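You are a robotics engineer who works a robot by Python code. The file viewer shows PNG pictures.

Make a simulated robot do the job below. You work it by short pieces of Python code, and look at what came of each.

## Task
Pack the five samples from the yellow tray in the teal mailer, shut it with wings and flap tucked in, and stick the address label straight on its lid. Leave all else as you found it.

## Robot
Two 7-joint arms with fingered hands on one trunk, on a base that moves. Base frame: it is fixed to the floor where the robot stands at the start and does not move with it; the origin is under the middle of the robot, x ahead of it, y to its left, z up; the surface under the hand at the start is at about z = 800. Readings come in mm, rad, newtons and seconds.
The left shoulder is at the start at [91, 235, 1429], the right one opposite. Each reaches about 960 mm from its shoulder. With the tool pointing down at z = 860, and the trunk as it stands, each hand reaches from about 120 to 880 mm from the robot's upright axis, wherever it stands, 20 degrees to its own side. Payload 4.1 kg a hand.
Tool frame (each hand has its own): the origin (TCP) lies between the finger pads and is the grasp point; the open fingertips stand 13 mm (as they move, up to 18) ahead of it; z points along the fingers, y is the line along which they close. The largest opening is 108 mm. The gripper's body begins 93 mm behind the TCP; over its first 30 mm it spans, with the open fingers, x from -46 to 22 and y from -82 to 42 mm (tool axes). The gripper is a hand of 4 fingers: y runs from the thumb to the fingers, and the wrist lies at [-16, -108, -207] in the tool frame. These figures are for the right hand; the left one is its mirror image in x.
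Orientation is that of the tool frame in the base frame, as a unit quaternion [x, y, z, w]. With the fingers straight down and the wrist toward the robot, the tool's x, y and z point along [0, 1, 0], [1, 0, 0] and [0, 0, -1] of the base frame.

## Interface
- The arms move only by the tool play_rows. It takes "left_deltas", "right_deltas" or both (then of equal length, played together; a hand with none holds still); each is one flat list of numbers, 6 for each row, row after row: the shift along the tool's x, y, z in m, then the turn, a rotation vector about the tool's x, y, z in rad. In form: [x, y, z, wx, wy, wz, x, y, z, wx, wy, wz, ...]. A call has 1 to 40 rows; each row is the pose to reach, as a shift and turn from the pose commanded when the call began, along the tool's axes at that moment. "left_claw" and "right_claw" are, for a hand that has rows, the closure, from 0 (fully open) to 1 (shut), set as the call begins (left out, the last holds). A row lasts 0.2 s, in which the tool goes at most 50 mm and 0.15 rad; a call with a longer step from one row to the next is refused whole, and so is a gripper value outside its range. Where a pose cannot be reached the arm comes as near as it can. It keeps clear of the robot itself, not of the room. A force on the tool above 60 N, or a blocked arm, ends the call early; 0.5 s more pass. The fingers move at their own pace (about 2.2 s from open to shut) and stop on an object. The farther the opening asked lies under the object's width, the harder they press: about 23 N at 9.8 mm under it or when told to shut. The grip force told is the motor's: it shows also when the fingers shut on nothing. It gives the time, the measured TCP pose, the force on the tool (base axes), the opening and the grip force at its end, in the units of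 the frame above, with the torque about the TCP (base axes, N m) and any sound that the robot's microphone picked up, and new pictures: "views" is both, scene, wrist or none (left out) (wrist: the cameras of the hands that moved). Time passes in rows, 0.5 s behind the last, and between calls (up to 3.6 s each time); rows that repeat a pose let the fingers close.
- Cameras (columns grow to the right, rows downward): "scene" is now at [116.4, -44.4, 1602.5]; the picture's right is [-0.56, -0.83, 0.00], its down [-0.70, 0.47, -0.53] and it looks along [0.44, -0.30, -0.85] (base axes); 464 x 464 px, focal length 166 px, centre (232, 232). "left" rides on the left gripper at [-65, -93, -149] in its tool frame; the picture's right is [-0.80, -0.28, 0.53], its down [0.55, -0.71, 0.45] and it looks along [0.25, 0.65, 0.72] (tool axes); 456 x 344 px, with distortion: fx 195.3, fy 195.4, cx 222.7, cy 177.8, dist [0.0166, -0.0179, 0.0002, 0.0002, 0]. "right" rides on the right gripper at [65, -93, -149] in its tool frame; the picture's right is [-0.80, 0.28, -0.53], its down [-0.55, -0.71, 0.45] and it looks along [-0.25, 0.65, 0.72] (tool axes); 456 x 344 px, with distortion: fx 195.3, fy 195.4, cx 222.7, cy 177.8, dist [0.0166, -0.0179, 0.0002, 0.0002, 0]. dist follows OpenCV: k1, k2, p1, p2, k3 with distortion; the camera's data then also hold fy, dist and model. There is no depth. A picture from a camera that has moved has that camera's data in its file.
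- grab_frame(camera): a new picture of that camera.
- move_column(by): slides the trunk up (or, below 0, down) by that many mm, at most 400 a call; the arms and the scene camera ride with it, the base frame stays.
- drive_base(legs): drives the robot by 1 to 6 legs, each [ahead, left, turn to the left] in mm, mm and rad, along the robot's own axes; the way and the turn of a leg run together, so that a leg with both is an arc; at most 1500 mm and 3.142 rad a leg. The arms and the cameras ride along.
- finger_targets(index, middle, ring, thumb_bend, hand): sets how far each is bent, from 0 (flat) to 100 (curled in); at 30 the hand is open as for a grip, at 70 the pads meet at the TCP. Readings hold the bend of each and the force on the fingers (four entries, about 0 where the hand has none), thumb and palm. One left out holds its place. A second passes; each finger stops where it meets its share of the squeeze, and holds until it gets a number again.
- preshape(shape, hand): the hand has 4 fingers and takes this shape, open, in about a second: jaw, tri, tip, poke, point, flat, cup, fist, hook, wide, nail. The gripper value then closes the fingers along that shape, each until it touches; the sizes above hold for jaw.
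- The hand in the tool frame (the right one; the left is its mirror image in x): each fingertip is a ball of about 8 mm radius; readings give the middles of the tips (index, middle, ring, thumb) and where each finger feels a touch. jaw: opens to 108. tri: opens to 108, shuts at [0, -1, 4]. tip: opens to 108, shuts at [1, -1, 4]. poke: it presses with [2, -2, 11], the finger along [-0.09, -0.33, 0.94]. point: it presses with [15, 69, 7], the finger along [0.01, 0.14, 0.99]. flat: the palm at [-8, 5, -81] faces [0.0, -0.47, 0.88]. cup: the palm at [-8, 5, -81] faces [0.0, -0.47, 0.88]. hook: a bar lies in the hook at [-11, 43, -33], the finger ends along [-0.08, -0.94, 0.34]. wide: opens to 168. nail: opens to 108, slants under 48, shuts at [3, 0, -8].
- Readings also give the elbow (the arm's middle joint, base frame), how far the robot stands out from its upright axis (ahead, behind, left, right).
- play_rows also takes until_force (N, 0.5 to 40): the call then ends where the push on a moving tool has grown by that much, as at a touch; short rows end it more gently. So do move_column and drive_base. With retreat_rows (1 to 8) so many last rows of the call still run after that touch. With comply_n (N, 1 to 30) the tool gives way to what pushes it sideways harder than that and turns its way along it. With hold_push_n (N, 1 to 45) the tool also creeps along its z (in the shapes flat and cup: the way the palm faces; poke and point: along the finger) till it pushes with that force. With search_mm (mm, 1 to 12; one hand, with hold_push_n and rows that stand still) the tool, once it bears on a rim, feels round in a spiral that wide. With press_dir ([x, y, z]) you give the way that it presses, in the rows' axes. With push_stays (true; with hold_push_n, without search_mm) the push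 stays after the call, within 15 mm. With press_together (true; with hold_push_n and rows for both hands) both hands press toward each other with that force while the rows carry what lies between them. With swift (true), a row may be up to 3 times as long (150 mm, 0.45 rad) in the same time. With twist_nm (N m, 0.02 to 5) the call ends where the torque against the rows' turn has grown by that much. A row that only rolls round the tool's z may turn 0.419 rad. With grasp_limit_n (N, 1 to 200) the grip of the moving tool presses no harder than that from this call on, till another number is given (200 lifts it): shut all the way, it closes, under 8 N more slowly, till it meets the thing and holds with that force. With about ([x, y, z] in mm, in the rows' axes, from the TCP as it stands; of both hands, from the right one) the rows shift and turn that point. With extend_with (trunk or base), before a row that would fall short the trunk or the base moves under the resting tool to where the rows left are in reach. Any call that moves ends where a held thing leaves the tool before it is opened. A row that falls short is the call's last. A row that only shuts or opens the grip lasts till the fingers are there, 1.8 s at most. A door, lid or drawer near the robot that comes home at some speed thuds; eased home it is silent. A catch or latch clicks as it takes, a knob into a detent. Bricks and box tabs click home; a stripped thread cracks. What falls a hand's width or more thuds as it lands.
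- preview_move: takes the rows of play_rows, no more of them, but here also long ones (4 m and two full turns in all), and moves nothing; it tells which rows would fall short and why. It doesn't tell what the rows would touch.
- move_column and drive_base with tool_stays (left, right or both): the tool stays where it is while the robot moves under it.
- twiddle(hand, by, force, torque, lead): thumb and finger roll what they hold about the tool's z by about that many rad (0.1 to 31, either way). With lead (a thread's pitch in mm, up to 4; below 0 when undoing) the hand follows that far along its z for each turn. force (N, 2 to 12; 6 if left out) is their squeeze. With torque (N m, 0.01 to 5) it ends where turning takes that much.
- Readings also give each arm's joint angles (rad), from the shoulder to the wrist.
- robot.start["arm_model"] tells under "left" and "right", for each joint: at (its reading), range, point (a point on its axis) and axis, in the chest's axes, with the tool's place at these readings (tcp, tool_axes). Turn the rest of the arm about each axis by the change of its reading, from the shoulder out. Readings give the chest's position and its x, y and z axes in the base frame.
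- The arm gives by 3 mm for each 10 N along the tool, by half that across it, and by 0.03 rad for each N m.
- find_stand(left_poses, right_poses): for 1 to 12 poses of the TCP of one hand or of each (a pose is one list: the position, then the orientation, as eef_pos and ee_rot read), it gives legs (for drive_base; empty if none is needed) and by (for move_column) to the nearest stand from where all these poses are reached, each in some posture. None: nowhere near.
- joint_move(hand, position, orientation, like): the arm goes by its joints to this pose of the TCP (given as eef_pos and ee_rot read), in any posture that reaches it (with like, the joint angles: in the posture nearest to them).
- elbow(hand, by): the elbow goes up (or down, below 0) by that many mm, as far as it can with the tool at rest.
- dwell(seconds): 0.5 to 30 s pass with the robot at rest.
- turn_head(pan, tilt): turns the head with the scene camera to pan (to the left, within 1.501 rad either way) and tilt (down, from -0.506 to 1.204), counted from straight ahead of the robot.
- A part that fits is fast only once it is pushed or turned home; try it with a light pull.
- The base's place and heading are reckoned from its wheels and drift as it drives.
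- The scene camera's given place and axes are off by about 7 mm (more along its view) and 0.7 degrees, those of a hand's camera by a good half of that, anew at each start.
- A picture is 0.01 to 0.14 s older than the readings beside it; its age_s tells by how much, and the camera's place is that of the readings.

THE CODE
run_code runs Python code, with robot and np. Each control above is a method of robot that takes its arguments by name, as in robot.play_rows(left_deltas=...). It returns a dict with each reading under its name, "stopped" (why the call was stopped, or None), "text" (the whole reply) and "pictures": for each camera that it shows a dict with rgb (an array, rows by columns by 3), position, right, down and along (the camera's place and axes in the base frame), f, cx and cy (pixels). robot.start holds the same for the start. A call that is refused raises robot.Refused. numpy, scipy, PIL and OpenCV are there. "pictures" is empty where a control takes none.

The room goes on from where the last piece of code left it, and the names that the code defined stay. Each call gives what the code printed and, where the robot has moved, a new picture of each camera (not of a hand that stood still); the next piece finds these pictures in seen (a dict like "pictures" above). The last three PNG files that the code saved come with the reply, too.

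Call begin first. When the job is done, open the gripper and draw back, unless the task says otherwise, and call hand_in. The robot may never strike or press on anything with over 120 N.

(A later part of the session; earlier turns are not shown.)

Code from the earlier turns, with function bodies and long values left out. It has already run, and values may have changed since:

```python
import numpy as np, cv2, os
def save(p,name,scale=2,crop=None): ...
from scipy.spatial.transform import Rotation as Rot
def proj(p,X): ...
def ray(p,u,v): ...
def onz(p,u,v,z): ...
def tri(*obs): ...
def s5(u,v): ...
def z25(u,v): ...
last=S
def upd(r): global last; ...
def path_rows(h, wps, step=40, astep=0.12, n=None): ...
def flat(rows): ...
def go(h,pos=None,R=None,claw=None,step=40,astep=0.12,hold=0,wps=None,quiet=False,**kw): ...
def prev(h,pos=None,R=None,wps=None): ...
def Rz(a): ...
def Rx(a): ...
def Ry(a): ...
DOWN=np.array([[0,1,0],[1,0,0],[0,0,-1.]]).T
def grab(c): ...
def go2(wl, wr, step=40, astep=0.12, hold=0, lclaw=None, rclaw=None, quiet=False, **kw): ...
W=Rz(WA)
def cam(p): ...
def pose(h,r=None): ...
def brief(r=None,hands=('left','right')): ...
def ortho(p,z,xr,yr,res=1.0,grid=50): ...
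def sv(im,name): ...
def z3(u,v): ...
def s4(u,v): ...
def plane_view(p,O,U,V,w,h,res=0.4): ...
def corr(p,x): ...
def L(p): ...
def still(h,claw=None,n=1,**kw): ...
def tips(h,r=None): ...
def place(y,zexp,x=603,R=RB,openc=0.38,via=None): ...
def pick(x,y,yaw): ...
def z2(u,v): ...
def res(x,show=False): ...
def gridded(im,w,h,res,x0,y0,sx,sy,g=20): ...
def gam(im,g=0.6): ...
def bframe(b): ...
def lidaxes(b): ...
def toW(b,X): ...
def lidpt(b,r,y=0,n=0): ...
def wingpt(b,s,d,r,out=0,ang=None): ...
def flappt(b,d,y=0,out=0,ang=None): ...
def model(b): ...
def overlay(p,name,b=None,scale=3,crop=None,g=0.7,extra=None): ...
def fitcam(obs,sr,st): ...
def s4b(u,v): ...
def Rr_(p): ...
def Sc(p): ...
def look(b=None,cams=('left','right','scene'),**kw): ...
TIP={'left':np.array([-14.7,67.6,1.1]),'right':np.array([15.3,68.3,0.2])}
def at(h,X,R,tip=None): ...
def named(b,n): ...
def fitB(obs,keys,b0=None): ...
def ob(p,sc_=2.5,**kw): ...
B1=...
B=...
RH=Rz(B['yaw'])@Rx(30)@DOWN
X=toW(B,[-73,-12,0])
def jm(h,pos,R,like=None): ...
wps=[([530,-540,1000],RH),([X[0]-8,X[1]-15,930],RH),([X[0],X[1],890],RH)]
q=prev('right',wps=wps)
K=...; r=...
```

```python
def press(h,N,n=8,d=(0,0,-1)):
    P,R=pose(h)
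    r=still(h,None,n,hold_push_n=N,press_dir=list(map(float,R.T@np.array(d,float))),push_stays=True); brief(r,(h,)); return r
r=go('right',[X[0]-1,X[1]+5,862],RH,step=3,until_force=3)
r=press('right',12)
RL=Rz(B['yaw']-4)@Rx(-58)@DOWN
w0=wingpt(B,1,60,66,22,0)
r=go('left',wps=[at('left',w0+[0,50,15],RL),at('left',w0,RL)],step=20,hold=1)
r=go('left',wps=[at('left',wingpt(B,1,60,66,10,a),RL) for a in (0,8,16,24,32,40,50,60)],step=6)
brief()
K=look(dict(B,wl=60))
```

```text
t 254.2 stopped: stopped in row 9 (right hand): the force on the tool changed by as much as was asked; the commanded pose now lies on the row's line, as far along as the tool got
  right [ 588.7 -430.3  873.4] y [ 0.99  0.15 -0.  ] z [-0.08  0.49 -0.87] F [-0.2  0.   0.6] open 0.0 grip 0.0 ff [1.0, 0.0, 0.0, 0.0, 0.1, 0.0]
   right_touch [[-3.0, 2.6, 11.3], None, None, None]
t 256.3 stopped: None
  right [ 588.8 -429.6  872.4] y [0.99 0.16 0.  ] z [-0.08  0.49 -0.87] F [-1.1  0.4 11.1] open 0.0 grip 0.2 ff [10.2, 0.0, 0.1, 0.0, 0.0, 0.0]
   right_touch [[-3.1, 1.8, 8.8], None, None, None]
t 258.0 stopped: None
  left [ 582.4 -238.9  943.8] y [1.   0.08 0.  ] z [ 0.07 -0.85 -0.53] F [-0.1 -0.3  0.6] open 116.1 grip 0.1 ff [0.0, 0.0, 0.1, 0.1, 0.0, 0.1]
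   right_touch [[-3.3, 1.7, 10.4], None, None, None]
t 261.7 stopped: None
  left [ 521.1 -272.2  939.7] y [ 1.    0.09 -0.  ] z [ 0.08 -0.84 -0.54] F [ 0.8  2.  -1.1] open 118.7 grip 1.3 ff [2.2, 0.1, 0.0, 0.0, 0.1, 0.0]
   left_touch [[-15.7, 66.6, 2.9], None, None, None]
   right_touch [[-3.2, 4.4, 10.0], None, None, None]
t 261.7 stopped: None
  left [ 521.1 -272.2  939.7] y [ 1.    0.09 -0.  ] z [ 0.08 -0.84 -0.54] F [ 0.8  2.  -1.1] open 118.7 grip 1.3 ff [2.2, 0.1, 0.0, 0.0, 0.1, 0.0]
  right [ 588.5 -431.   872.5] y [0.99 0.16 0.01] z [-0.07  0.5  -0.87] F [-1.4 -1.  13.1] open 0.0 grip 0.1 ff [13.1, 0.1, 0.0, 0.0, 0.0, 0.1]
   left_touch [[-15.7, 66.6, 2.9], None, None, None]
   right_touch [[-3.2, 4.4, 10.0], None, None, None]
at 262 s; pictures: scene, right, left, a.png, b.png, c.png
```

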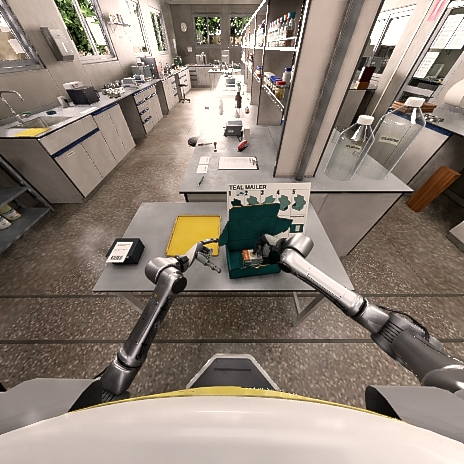

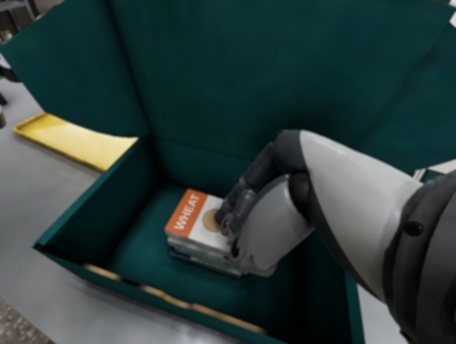

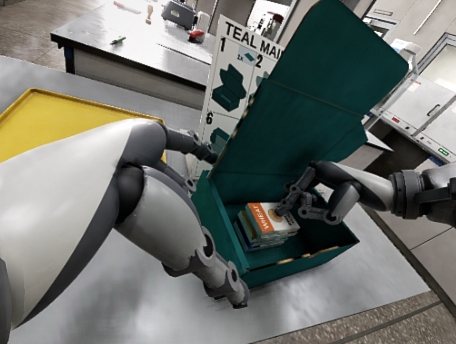

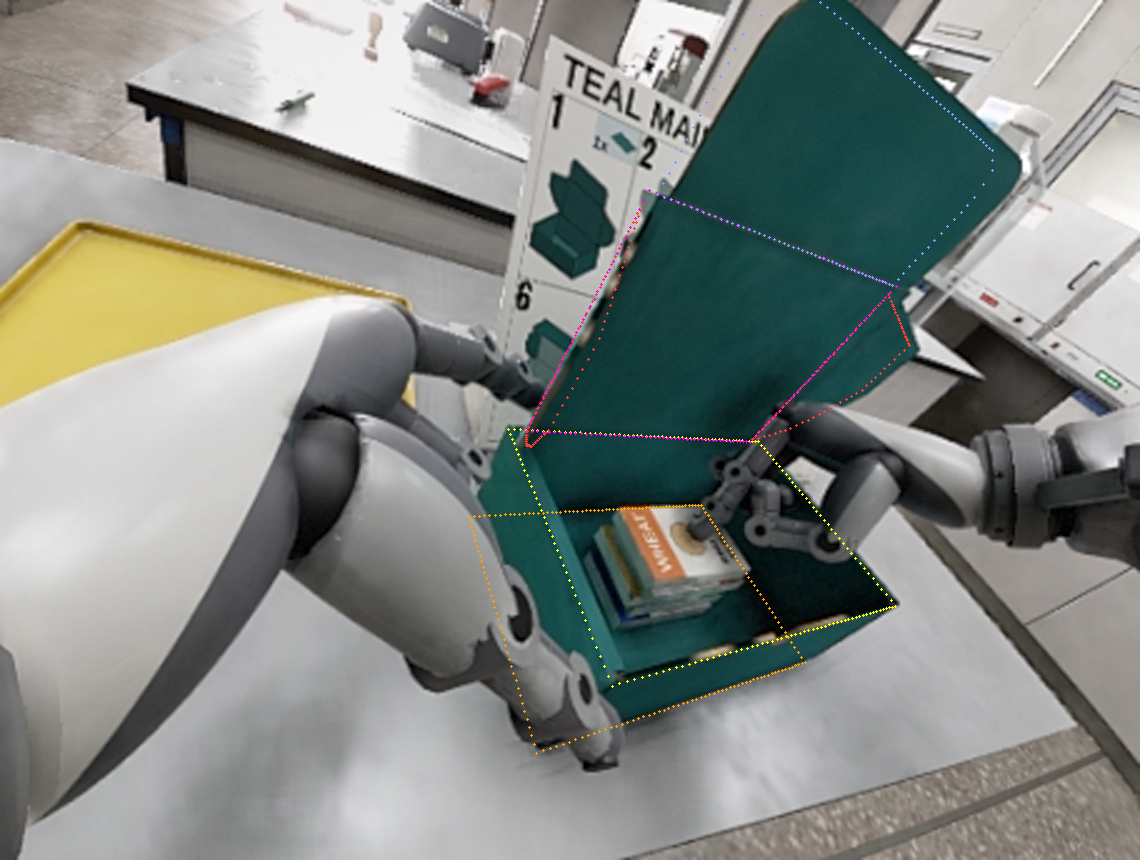

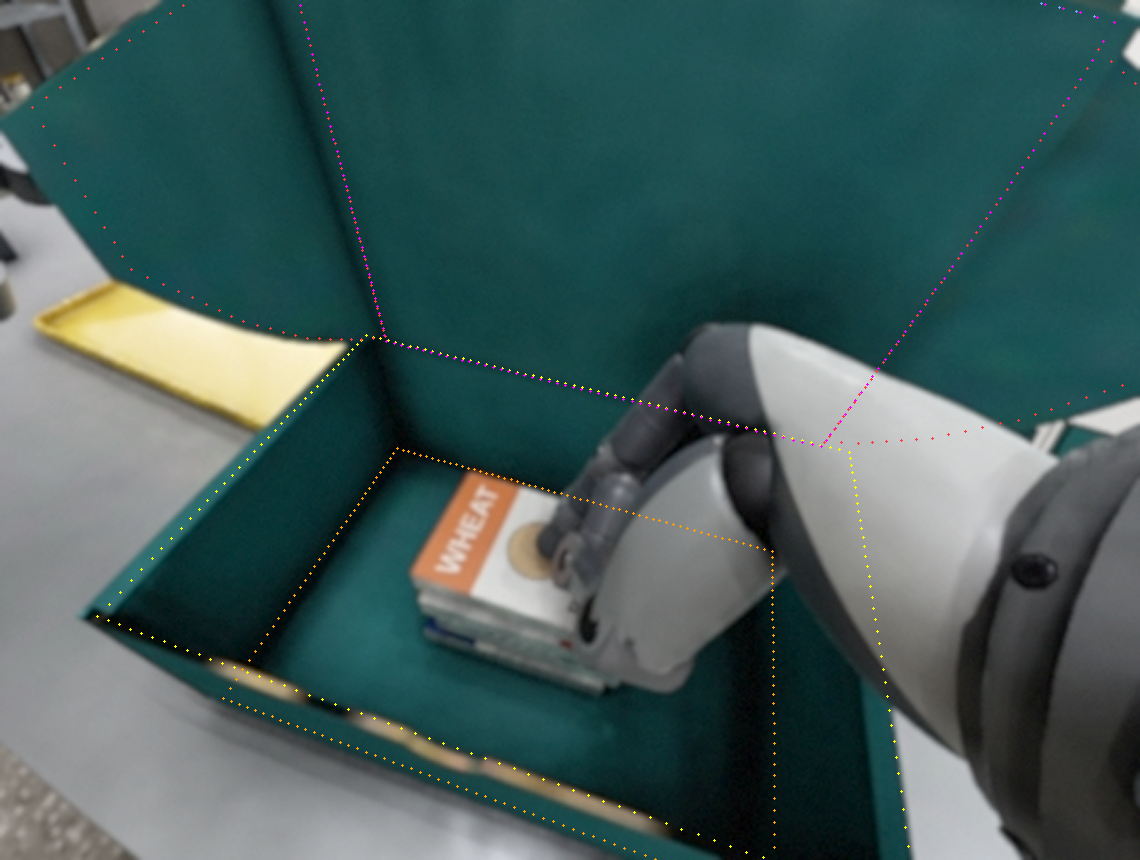

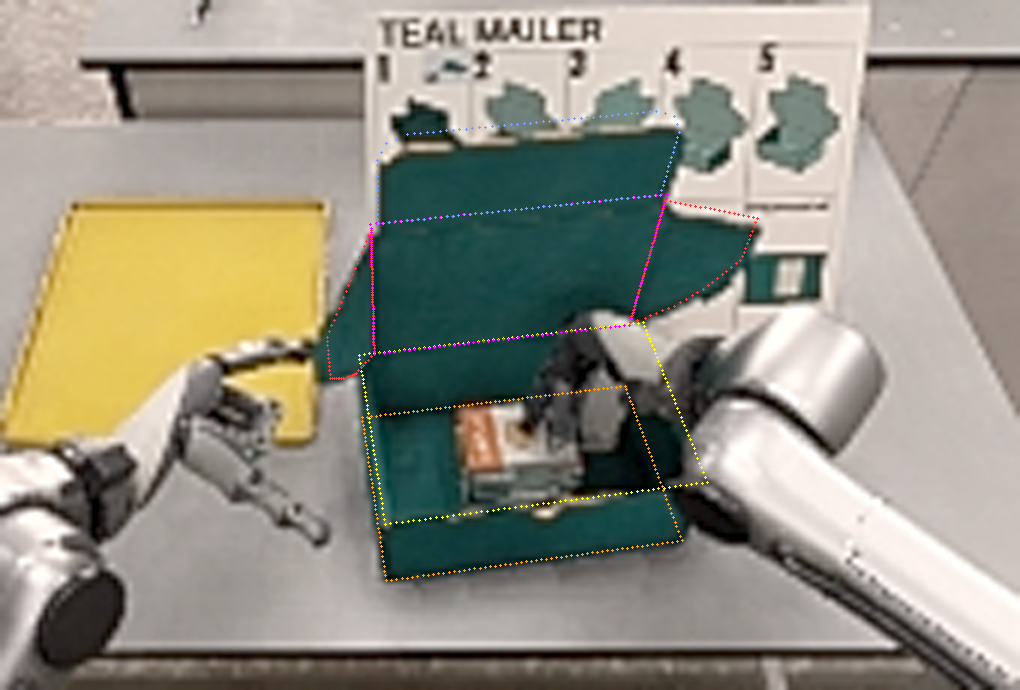

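```python
Bm=dict(B,lid=86)
def RLa(a): return Rz(B['yaw']-4+max(0,a-60)*0.25)@Rx(-58)@DOWN
r=go('left',wps=[at('left',wingpt(Bm,1,60,66,8,a),RLa(a)) for a in (68,76,84,92,100,110,120)],step=6,hold=2)
K=look(dict(Bm,wl=115),cams=('left','scene'))
K1=K
import shutil; shutil.move('a.png','a1.png'); shutil.move('b.png','b1.png')
r=go('left',wps=[at('left',wingpt(Bm,1,60,66,10,a),RLa(a)) for a in (110,100,90,80,70,60)]+[at('left',wingpt(Bm,1,60,66,10,60)+[-5,30,10],RLa(60))],step=8,hold=2)
K=look(dict(B,wl=90),cams=('left','scene'))
```

```text
t 266.0 stopped: None
  left [ 517.1 -351.4  940.1] y [ 0.94  0.34 -0.  ] z [ 0.29 -0.8  -0.53] F [ 0.2  1.2 -0.3] open 116.8 grip 0.8 ff [1.4, 0.0, 0.1, 0.1, 0.1, 0.0]
   left_touch [[-20.0, 74.4, 5.4], None, None, None]
   right_touch [[-2.3, -2.4, 8.1], None, None, None]
t 271.2 stopped: None
  left [ 511.9 -242.3  947.4] y [1.   0.09 0.01] z [ 0.08 -0.85 -0.53] F [-1.  -0.4  0.3] open 115.4 grip 0.1 ff [0.1, 0.0, 0.0, 0.0, 0.0, 0.0]
   right_touch [[-0.9, -8.3, 6.8], None, None, None]
at 271 s; pictures: scene, right, left, b1.png, a.png, b.png
```

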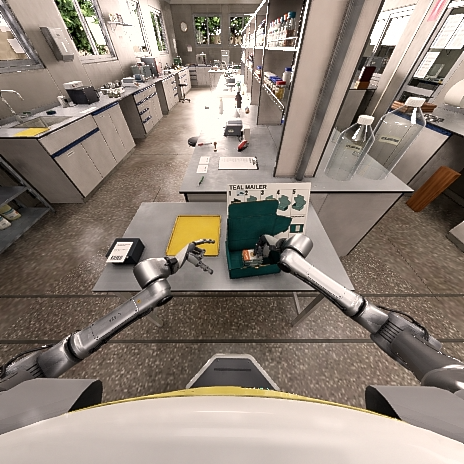

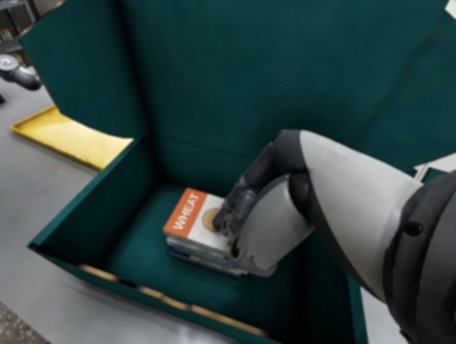

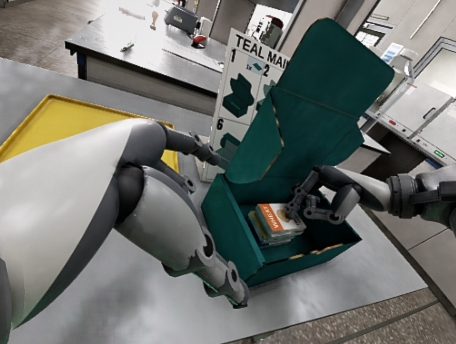

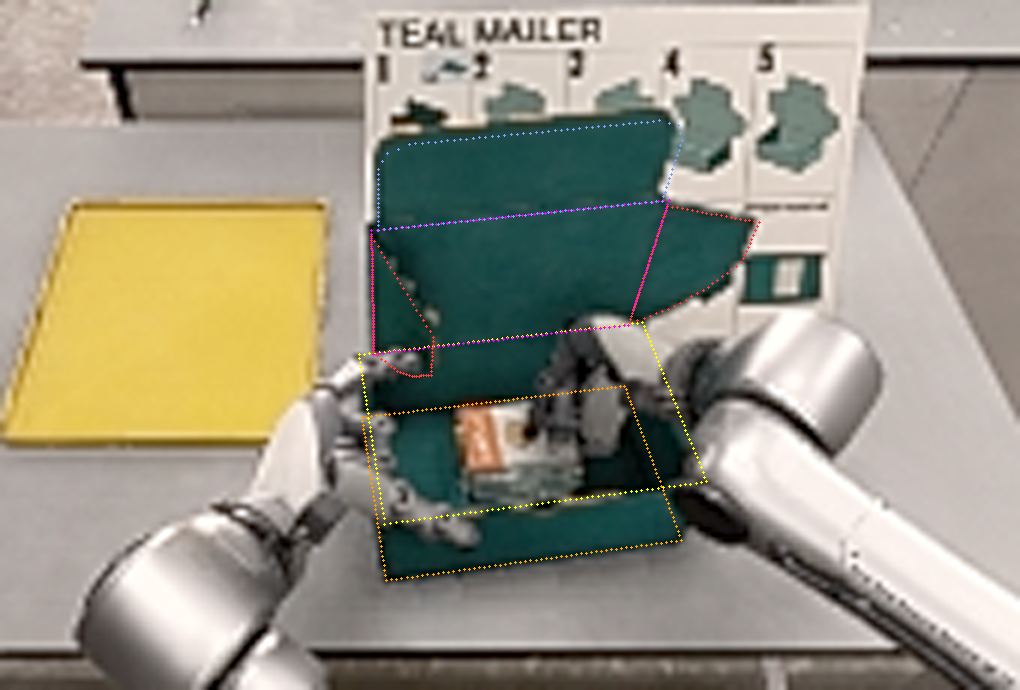

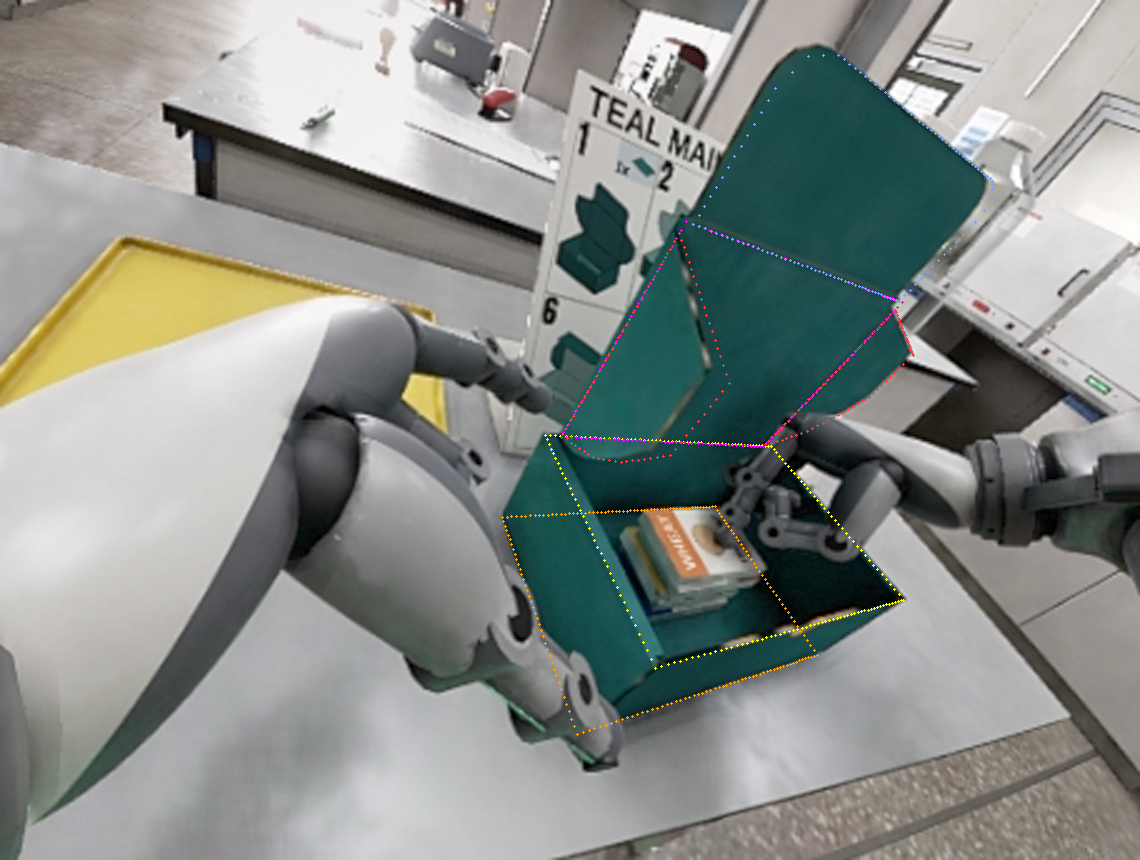

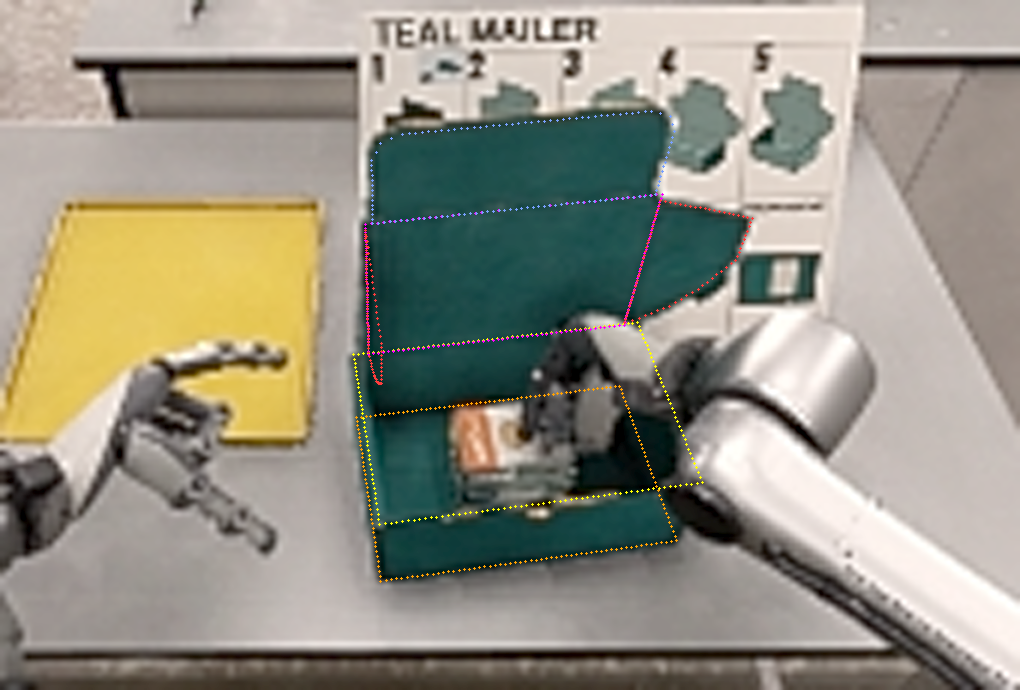

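```python
brief(); print(last['right_fingertips'],last['right_bend'])
Kr=Rr_(seen['right'])
B2=fitB(ob(K['left'],wlT=(708,367),wlB=(668,436),lidL=(681,217),lidR=(893,295),FRt=(904,600),FLt=(656,667))+ob(Kr,1,wlT=(19,35),wlB=(55,104)),['lid','wl'],dict(B,wl=85))
overlay(Kr,'a.png',B2,2.5); overlay(K['left'],'b.png',B2,2.5); overlay(K1['left'],'c.png',dict(B2,wl=118),2.5)
```

```text
t 271.2 stopped: None
  left [ 511.9 -242.3  947.4] y [1.   0.09 0.01] z [ 0.08 -0.85 -0.53] F [-1.  -0.4  0.3] open 115.4 grip 0.1 ff [0.1, 0.0, 0.0, 0.0, 0.0, 0.0]
  right [ 590.7 -429.5  869.5] y [0.99 0.15 0.  ] z [-0.07  0.49 -0.87] F [ 2.1  0.7 11.4] open 0.0 grip 0.0 ff [11.7, 0.0, 0.0, 0.1, 0.0, 0.0]
   right_touch [[-0.9, -8.3, 6.8], None, None, None]
[[4.4, -7.5, -2.1], [-10.5, -3.3, -50.9], [-26.8, -7.2, -59.8], [6.0, -3.0, -44.3]] [74.0, 93.0, 95.0, 100.0]
{'x': 658.2, 'y': -410.2, 'yaw': 8.9, 'lid': 91.1, 'wl': 75.6, 'wr': 0.0, 'fl': 0.8} max res 11.9
at 271 s; pictures: a.png, b.png, c.png
```

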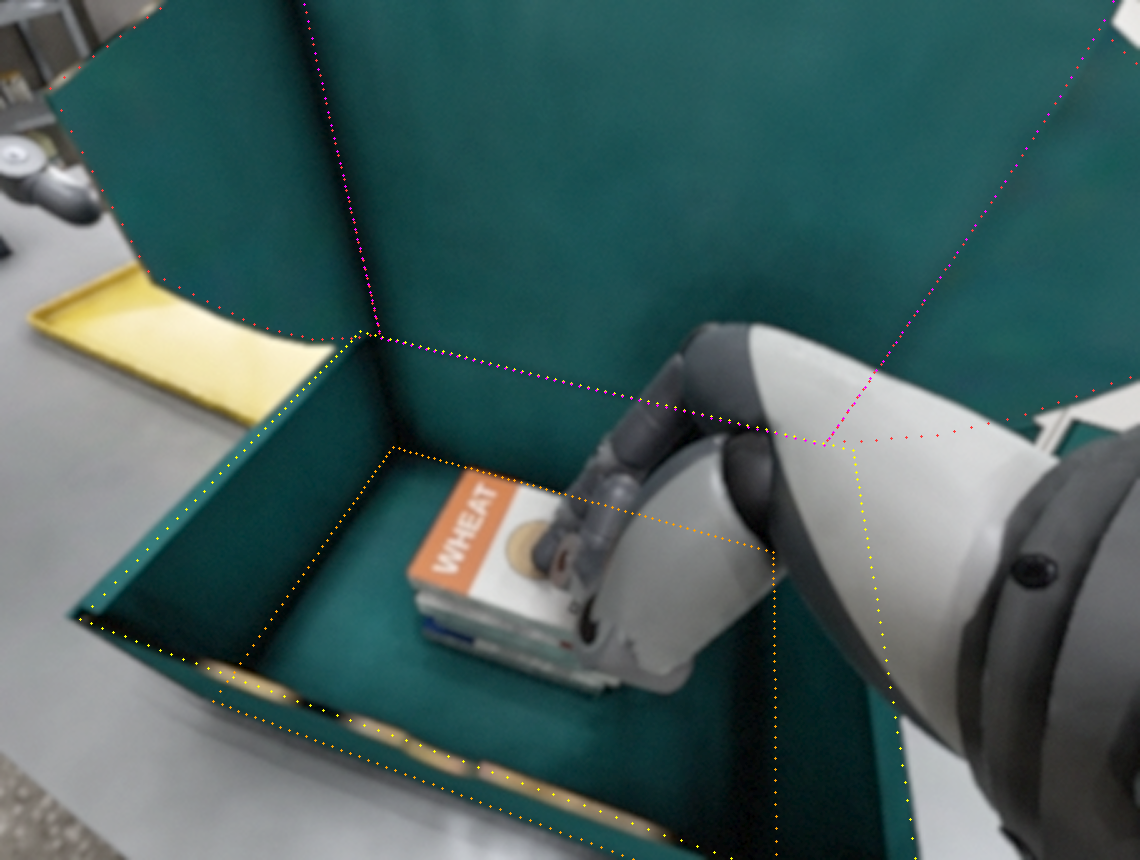

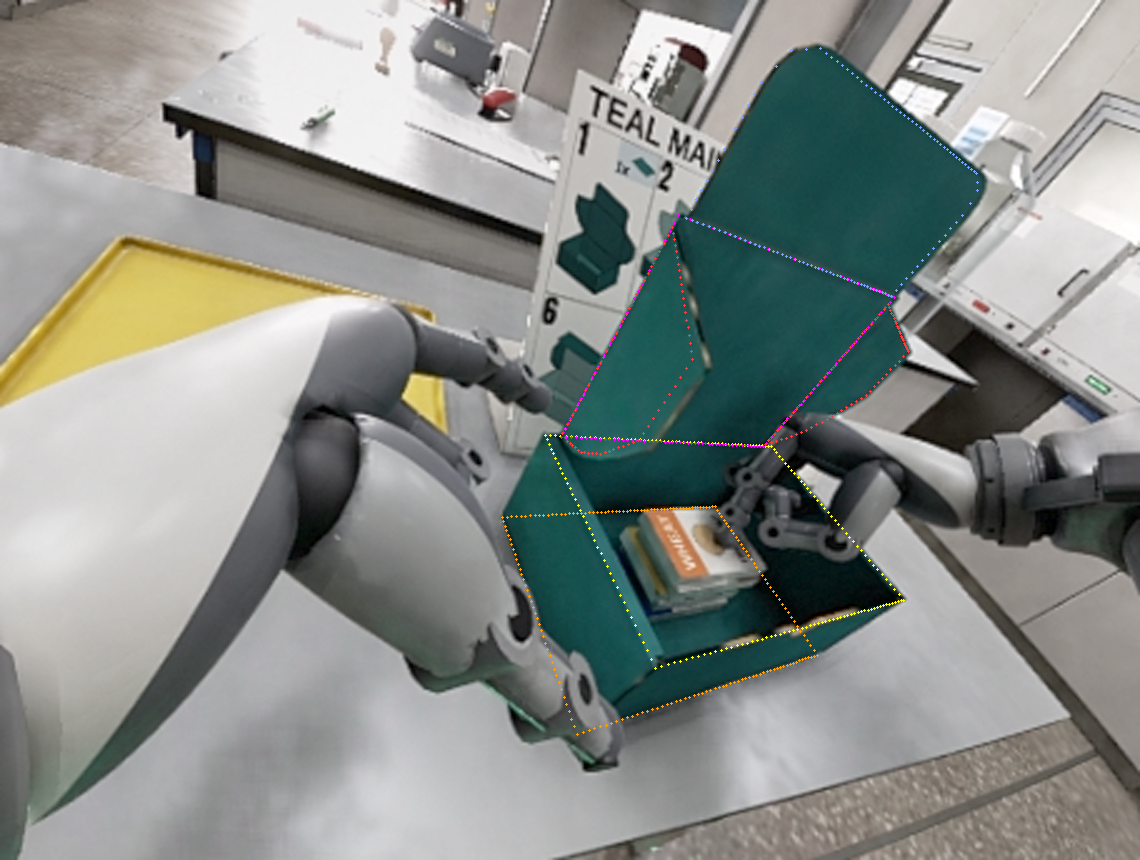

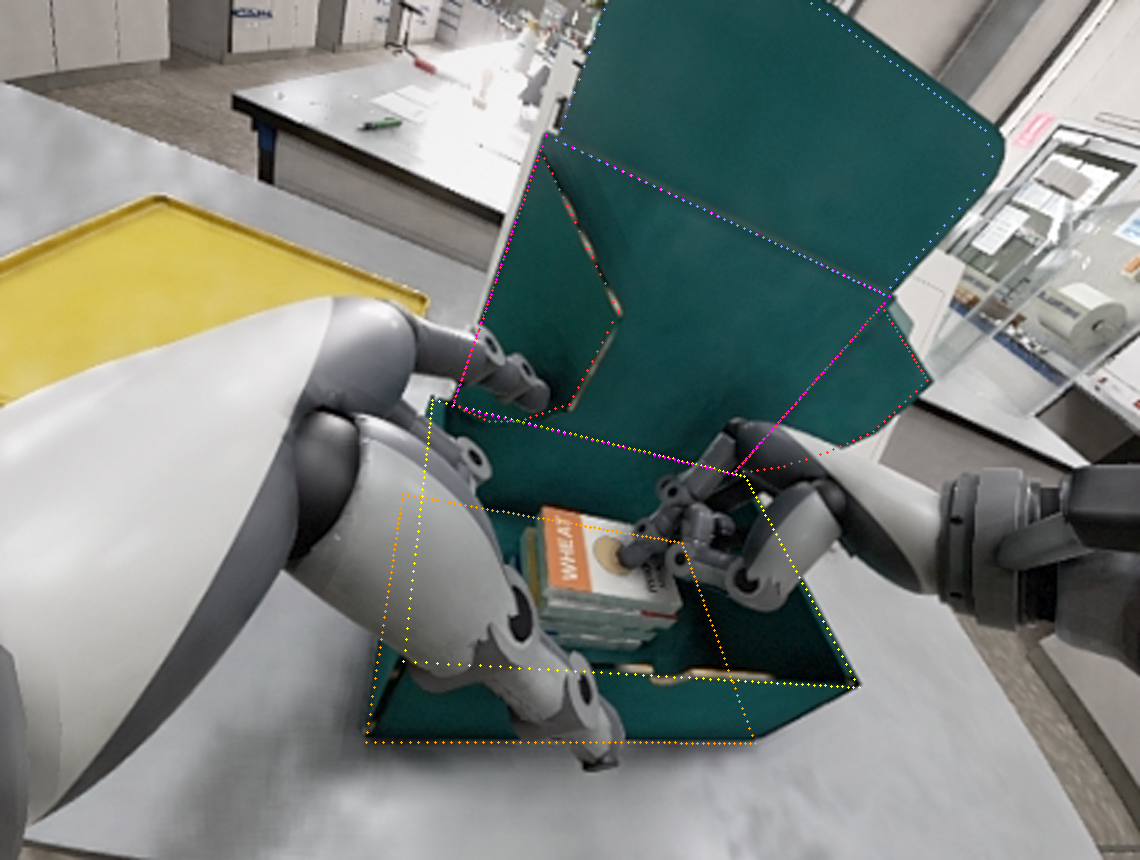

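```python
r=go('left',wps=[at('left',wingpt(Bm,1,58,68,10,a),RLa(a)) for a in (70,80)]+[at('left',wingpt(Bm,1,58,68,8,a),RLa(a)) for a in (92,104,116,123,129)],step=8,hold=3)
K1=look(dict(B,lid=90,wl=127),cams=('left',)); shutil.move('a.png','c.png')
r=go('left',wps=[at('left',wingpt(Bm,1,58,68,10,a),RLa(a)) for a in (115,100,85,70)]+[at('left',wingpt(Bm,1,60,66,10,60)+[-5,30,10],RLa(60))],step=9,hold=2)
K=look(dict(B,lid=90.5,wl=90),cams=('left','scene'))
```

```text
t 275.9 stopped: None
  left [ 525.4 -360.5  940.7] y [ 0.93  0.37 -0.  ] z [ 0.32 -0.79 -0.53] F [ 0.4  2.3 -0.8] open 116.4 grip 0.4 ff [1.4, 0.0, 0.0, 0.0, 0.0, 0.0]
   left_touch [[-18.7, 74.0, 5.6], None, None, None]
   right_touch [[-2.0, -3.7, 8.4], None, None, None]
t 280.2 stopped: None
  left [ 514.4 -241.2  948. ] y [1.   0.09 0.  ] z [ 0.08 -0.84 -0.54] F [ 0.4 -0.   0. ] open 115.3 grip 0.0 ff [0.1, 0.0, 0.0, 0.0, 0.1, 0.0]
   right_touch [[-3.2, -1.5, 9.2], None, None, None]
at 280 s; pictures: scene, c.png, a.png, b.png
```

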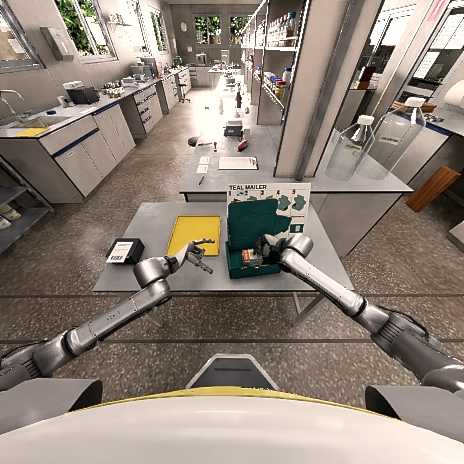

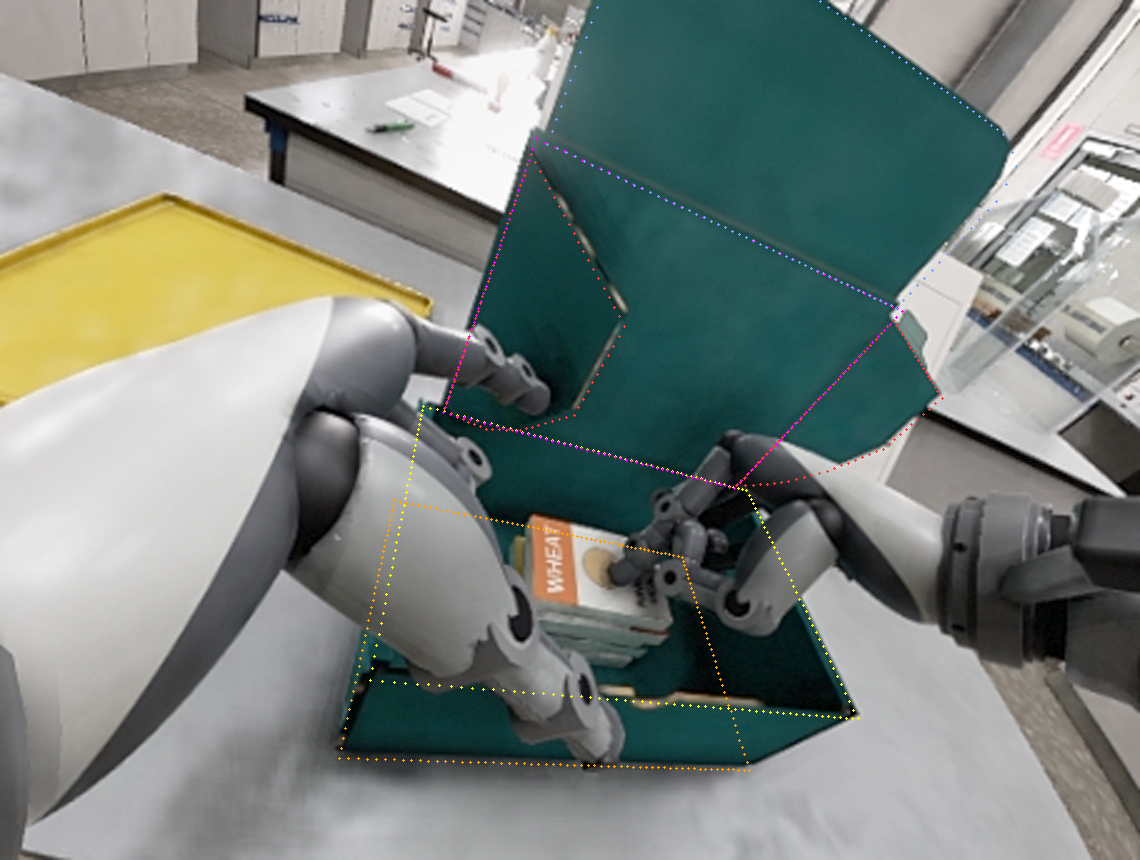

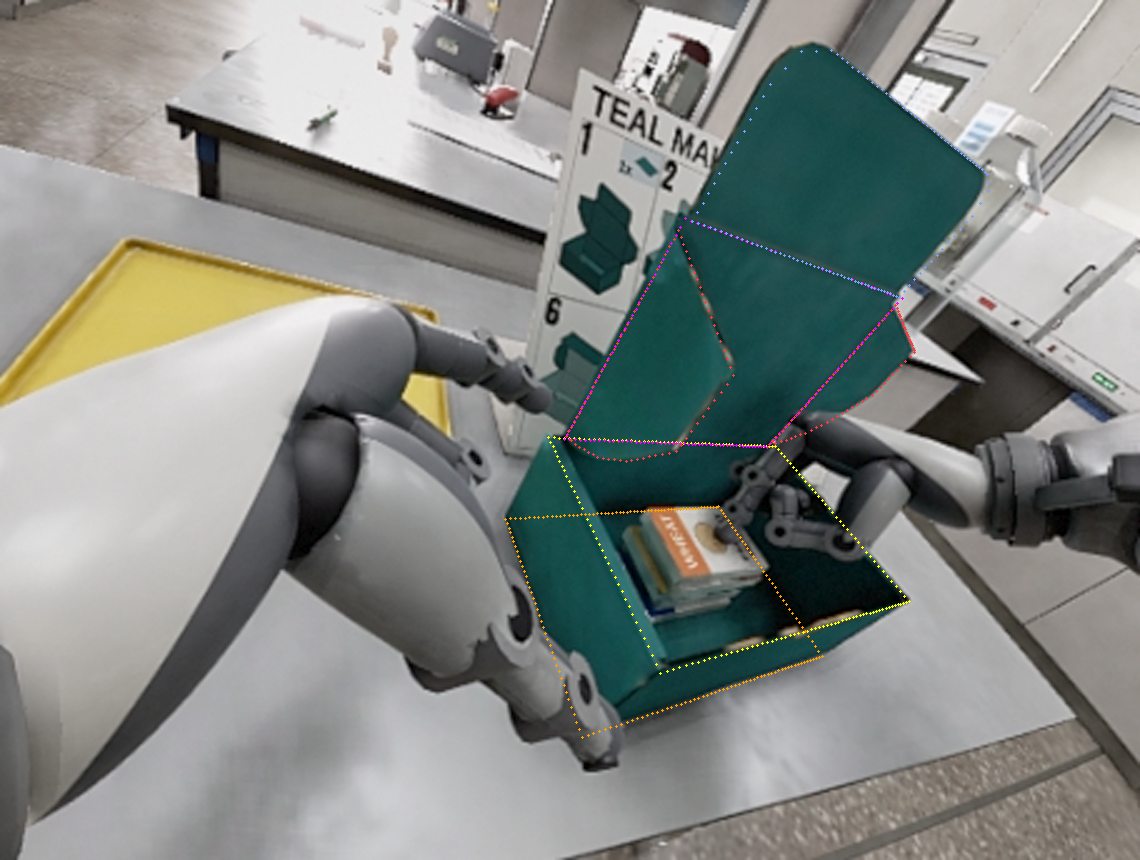

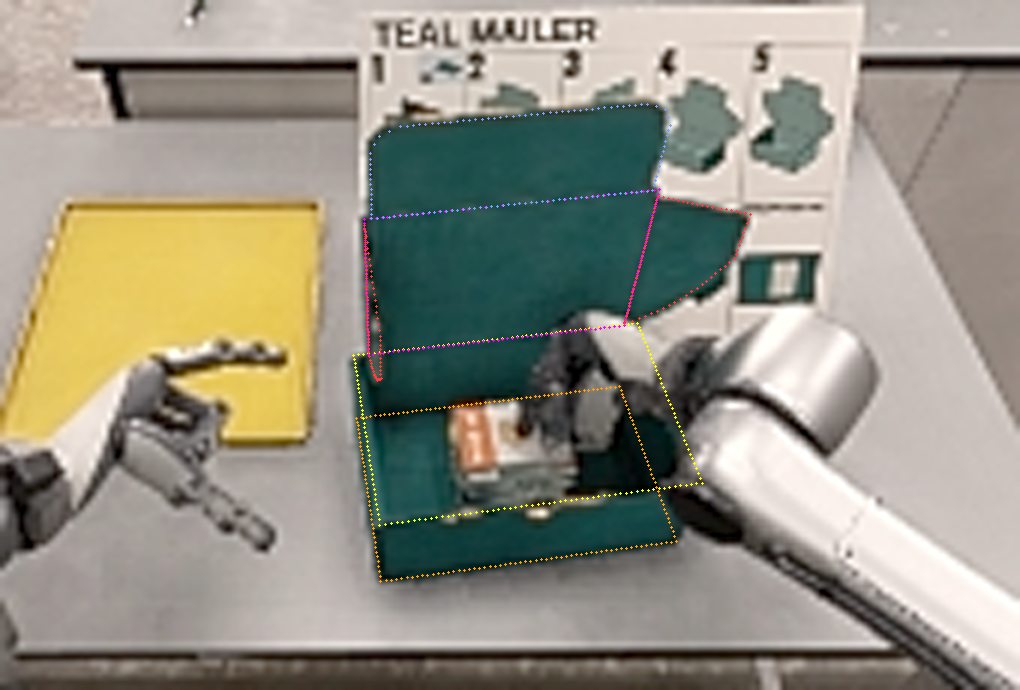

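```python
B.update(lid=91,wl=90,fl=0)
P,R=pose('right')
r=go('right',wps=[(P+[0,0,25],R),(P+[-15,-20,80],R),([540,-620,990],R)],step=20)
r=upd(robot.preshape(shape='point',hand='right')); r=upd(robot.finger_targets(thumb_bend=30,hand='right'))
r=upd(robot.preshape(shape='poke',hand='left'))
RHl=Rz(B['yaw'])@Rx(-15)@DOWN
X=toW(B,[-73,4,0])
def RRa(a): return Rz(B['yaw']+4-max(0,a-60)*0.25)@Rx(58)@DOWN
w0=wingpt(B,-1,60,66,22,0)
wr=[at('right',w0+[-60,-70,30],RRa(0)),at('right',w0+[8,-55,15],RRa(0))]
wl=[([490,-300,975],Rz(B['yaw'])@Rx(-35)@DOWN),([510,-410,955],RHl),([X[0]-8,X[1],925],RHl),([X[0],X[1],892],RHl)]
q1=prev('right',wps=wr); q2=prev('left',wps=wl)
if 'short' not in q1['text']+q2['text']:
    r=go('right',wps=wr,step=25); r=go('left',wps=wl,step=20,hold=1)
    print(tips('left')[0],tips('right')[0],last['right_fingertips'])
    K=look()
```

```text
t 284.3 stopped: None
  right [ 538.6 -618.4  984.4] y [0.99 0.16 0.  ] z [-0.08  0.49 -0.87] F [-0.1  0.1  0. ] open 0.0 grip 0.0 ff [0.1, 0.1, 0.0, 0.1, 0.1, 0.0]
every row is in reach
right fingertips at the last pose, as now bent (base frame): [[407.0, -861.0, 967.0], [322.0, -909.0, 977.0], [316.0, -925.0, 968.0], [279.0, -848.0, 949.0]]
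every row is in reach
left fingertips at the last pose, as now bent (base frame): [[371.0, -619.0, 889.0], [371.0, -594.0, 936.0], [371.0, -574.0, 939.0], [369.0, -611.0, 935.0]]
t 290.9 stopped: None
  right [ 653.5 -652.8  955.4] y [ 0.97  0.23 -0.  ] z [-0.19  0.83 -0.53] F [0.  1.  0.2] open 115.1 grip 0.1 ff [0.1, 0.0, 0.0, 0.0, 0.1, 0.0]
t 295.2 stopped: None
  left [ 581.2 -417.7  892.4] y [ 0.99  0.16 -0.  ] z [ 0.04 -0.26 -0.96] F [ 0.2 -0.1  0.2] open 0.0 grip 0.1 ff [0.0, 0.1, 0.0, 0.0, 0.0, 0.1]
[ 580.865 -420.797  889.483] [ 714.824 -630.606  967.658] [[13.4, 66.6, 0.0], [-11.8, -8.1, -57.8], [-27.2, -11.6, -66.9], [-7.1, -61.2, 1.5]]
at 295 s; pictures: scene, right, left, a.png, b.png, c.png
```

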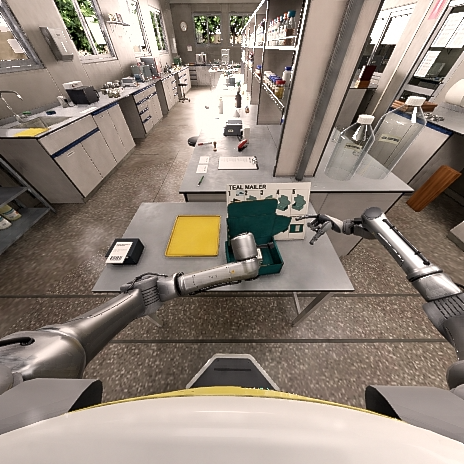

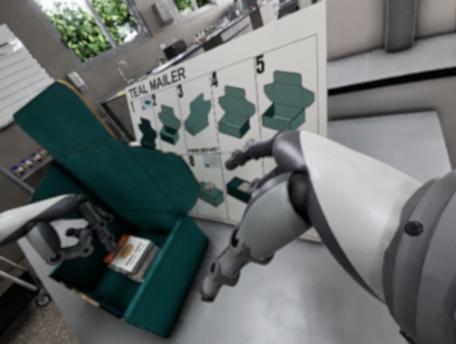

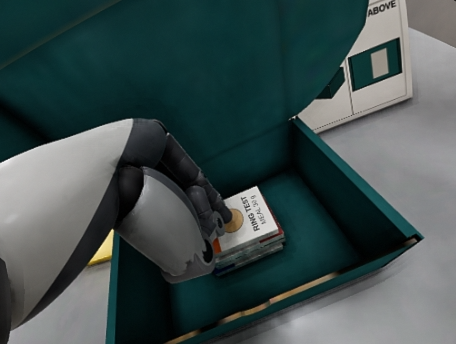

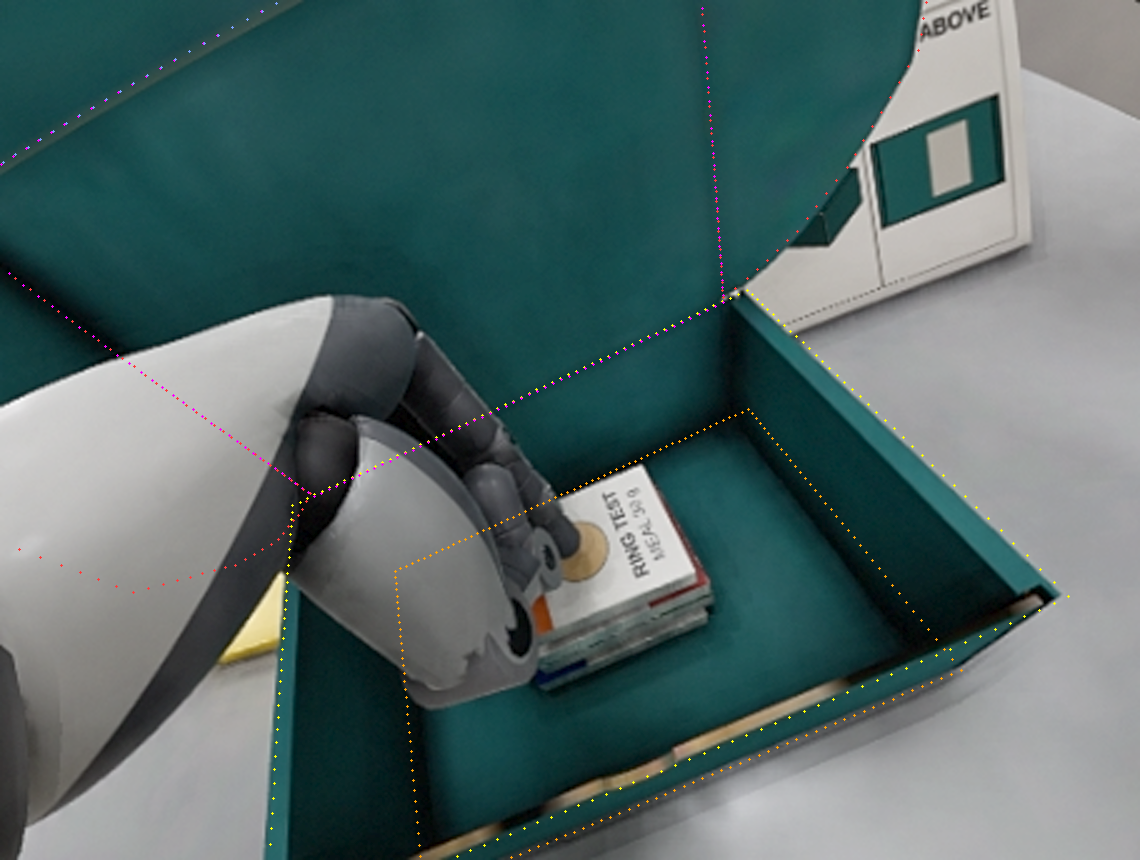

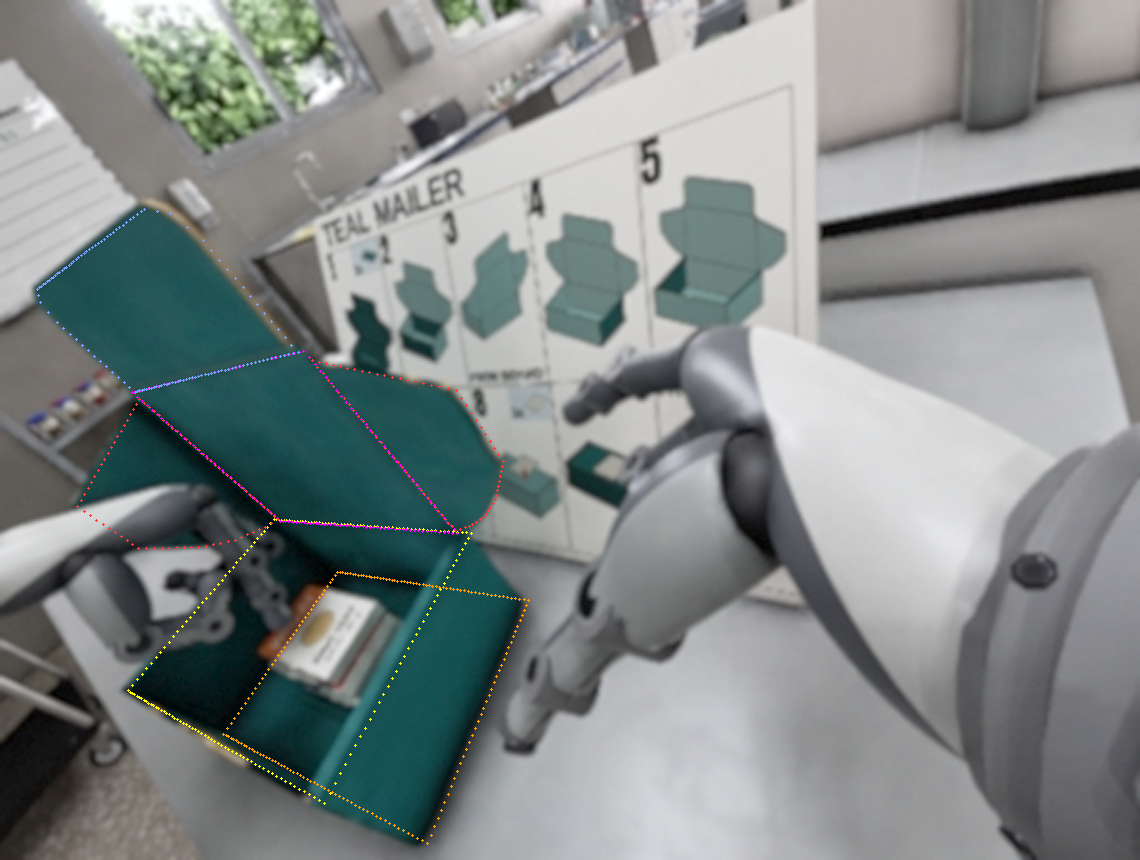

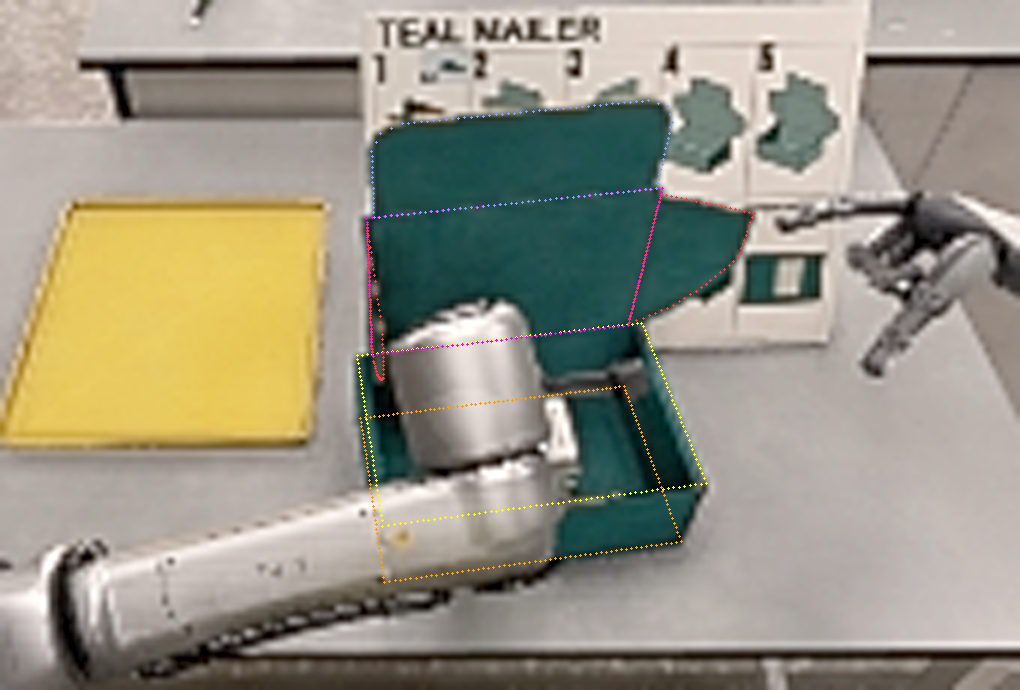

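```python
r=go('left',[X[0]+4,X[1],862],RHl,step=3,until_force=3)
r=press('left',11)
TIP['right']=np.array([14.3,67.5,0.2])
Bm=dict(B,lid=86)
r=go('right',wps=[at('right',w0,RRa(0))],step=15,hold=1)
r=go('right',wps=[at('right',wingpt(dict(B,lid=91-a/12),-1,60,67,10,a),RRa(a)) for a in (0,8,16,24,32,40,50,60)]+[at('right',wingpt(Bm,-1,59,68,8,a),RRa(a)) for a in (70,80,90,100)],step=7)
brief()
K=look(dict(B,lid=88,wr=97))
```

```text
t 297.6 stopped: stopped in row 9 (left hand): the force on the tool changed by as much as was asked; the commanded pose now lies on the row's line, as far along as the tool got
  left [ 586.5 -418.2  874.6] y [ 0.99  0.16 -0.  ] z [ 0.04 -0.26 -0.96] F [ 0.1  0.  -0.1] open 0.0 grip 0.0 ff [0.4, 0.1, 0.0, 0.0, 0.0, 0.1]
   left_touch [[3.2, 2.1, 10.2], None, None, None]
t 299.7 stopped: None
  left [ 586.6 -419.7  873. ] y [0.99 0.15 0.  ] z [ 0.04 -0.26 -0.96] F [-0.4 -0.7 10.6] open 0.0 grip 0.1 ff [10.8, 0.0, 0.1, 0.0, 0.0, 0.0]
   left_touch [[3.0, 1.8, 10.0], None, None, None]
t 301.9 stopped: None
  right [ 643.6 -595.4  943. ] y [ 0.97  0.23 -0.  ] z [-0.19  0.83 -0.53] F [-0.4 -0.2 -0.1] open 115.1 grip 0.2 ff [0.1, 0.0, 0.0, 0.0, 0.0, 0.1]
   left_touch [[4.3, 3.5, 9.9], None, None, None]
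t 307.4 stopped: None
  right [ 544.1 -536.4  939.8] y [1.   0.05 0.01] z [-0.04  0.85 -0.53] F [ 1.5 -1.7  0.3] open 117.8 grip 1.2 ff [2.2, 0.0, 0.0, 0.0, 0.1, 0.0]
   left_touch [[4.4, 2.9, 9.9], None, None, None]
   right_touch [[19.1, 76.0, 3.9], None, None, None]
t 307.4 stopped: None
  left [ 586.4 -417.2  873.2] y [0.99 0.15 0.  ] z [ 0.04 -0.25 -0.97] F [-3.8 -1.4 12.7] open 0.0 grip 0.1 ff [12.8, 0.1, 0.0, 0.0, 0.0, 0.0]
  right [ 544.1 -536.4  939.8] y [1.   0.05 0.01] z [-0.04  0.85 -0.53] F [ 1.5 -1.7  0.3] open 117.8 grip 1.2 ff [2.2, 0.0, 0.0, 0.0, 0.1, 0.0]
   left_touch [[4.4, 2.9, 9.9], None, None, None]
   right_touch [[19.1, 76.0, 3.9], None, None, None]
at 307 s; pictures: scene, right, left, a.png, b.png, c.png
```

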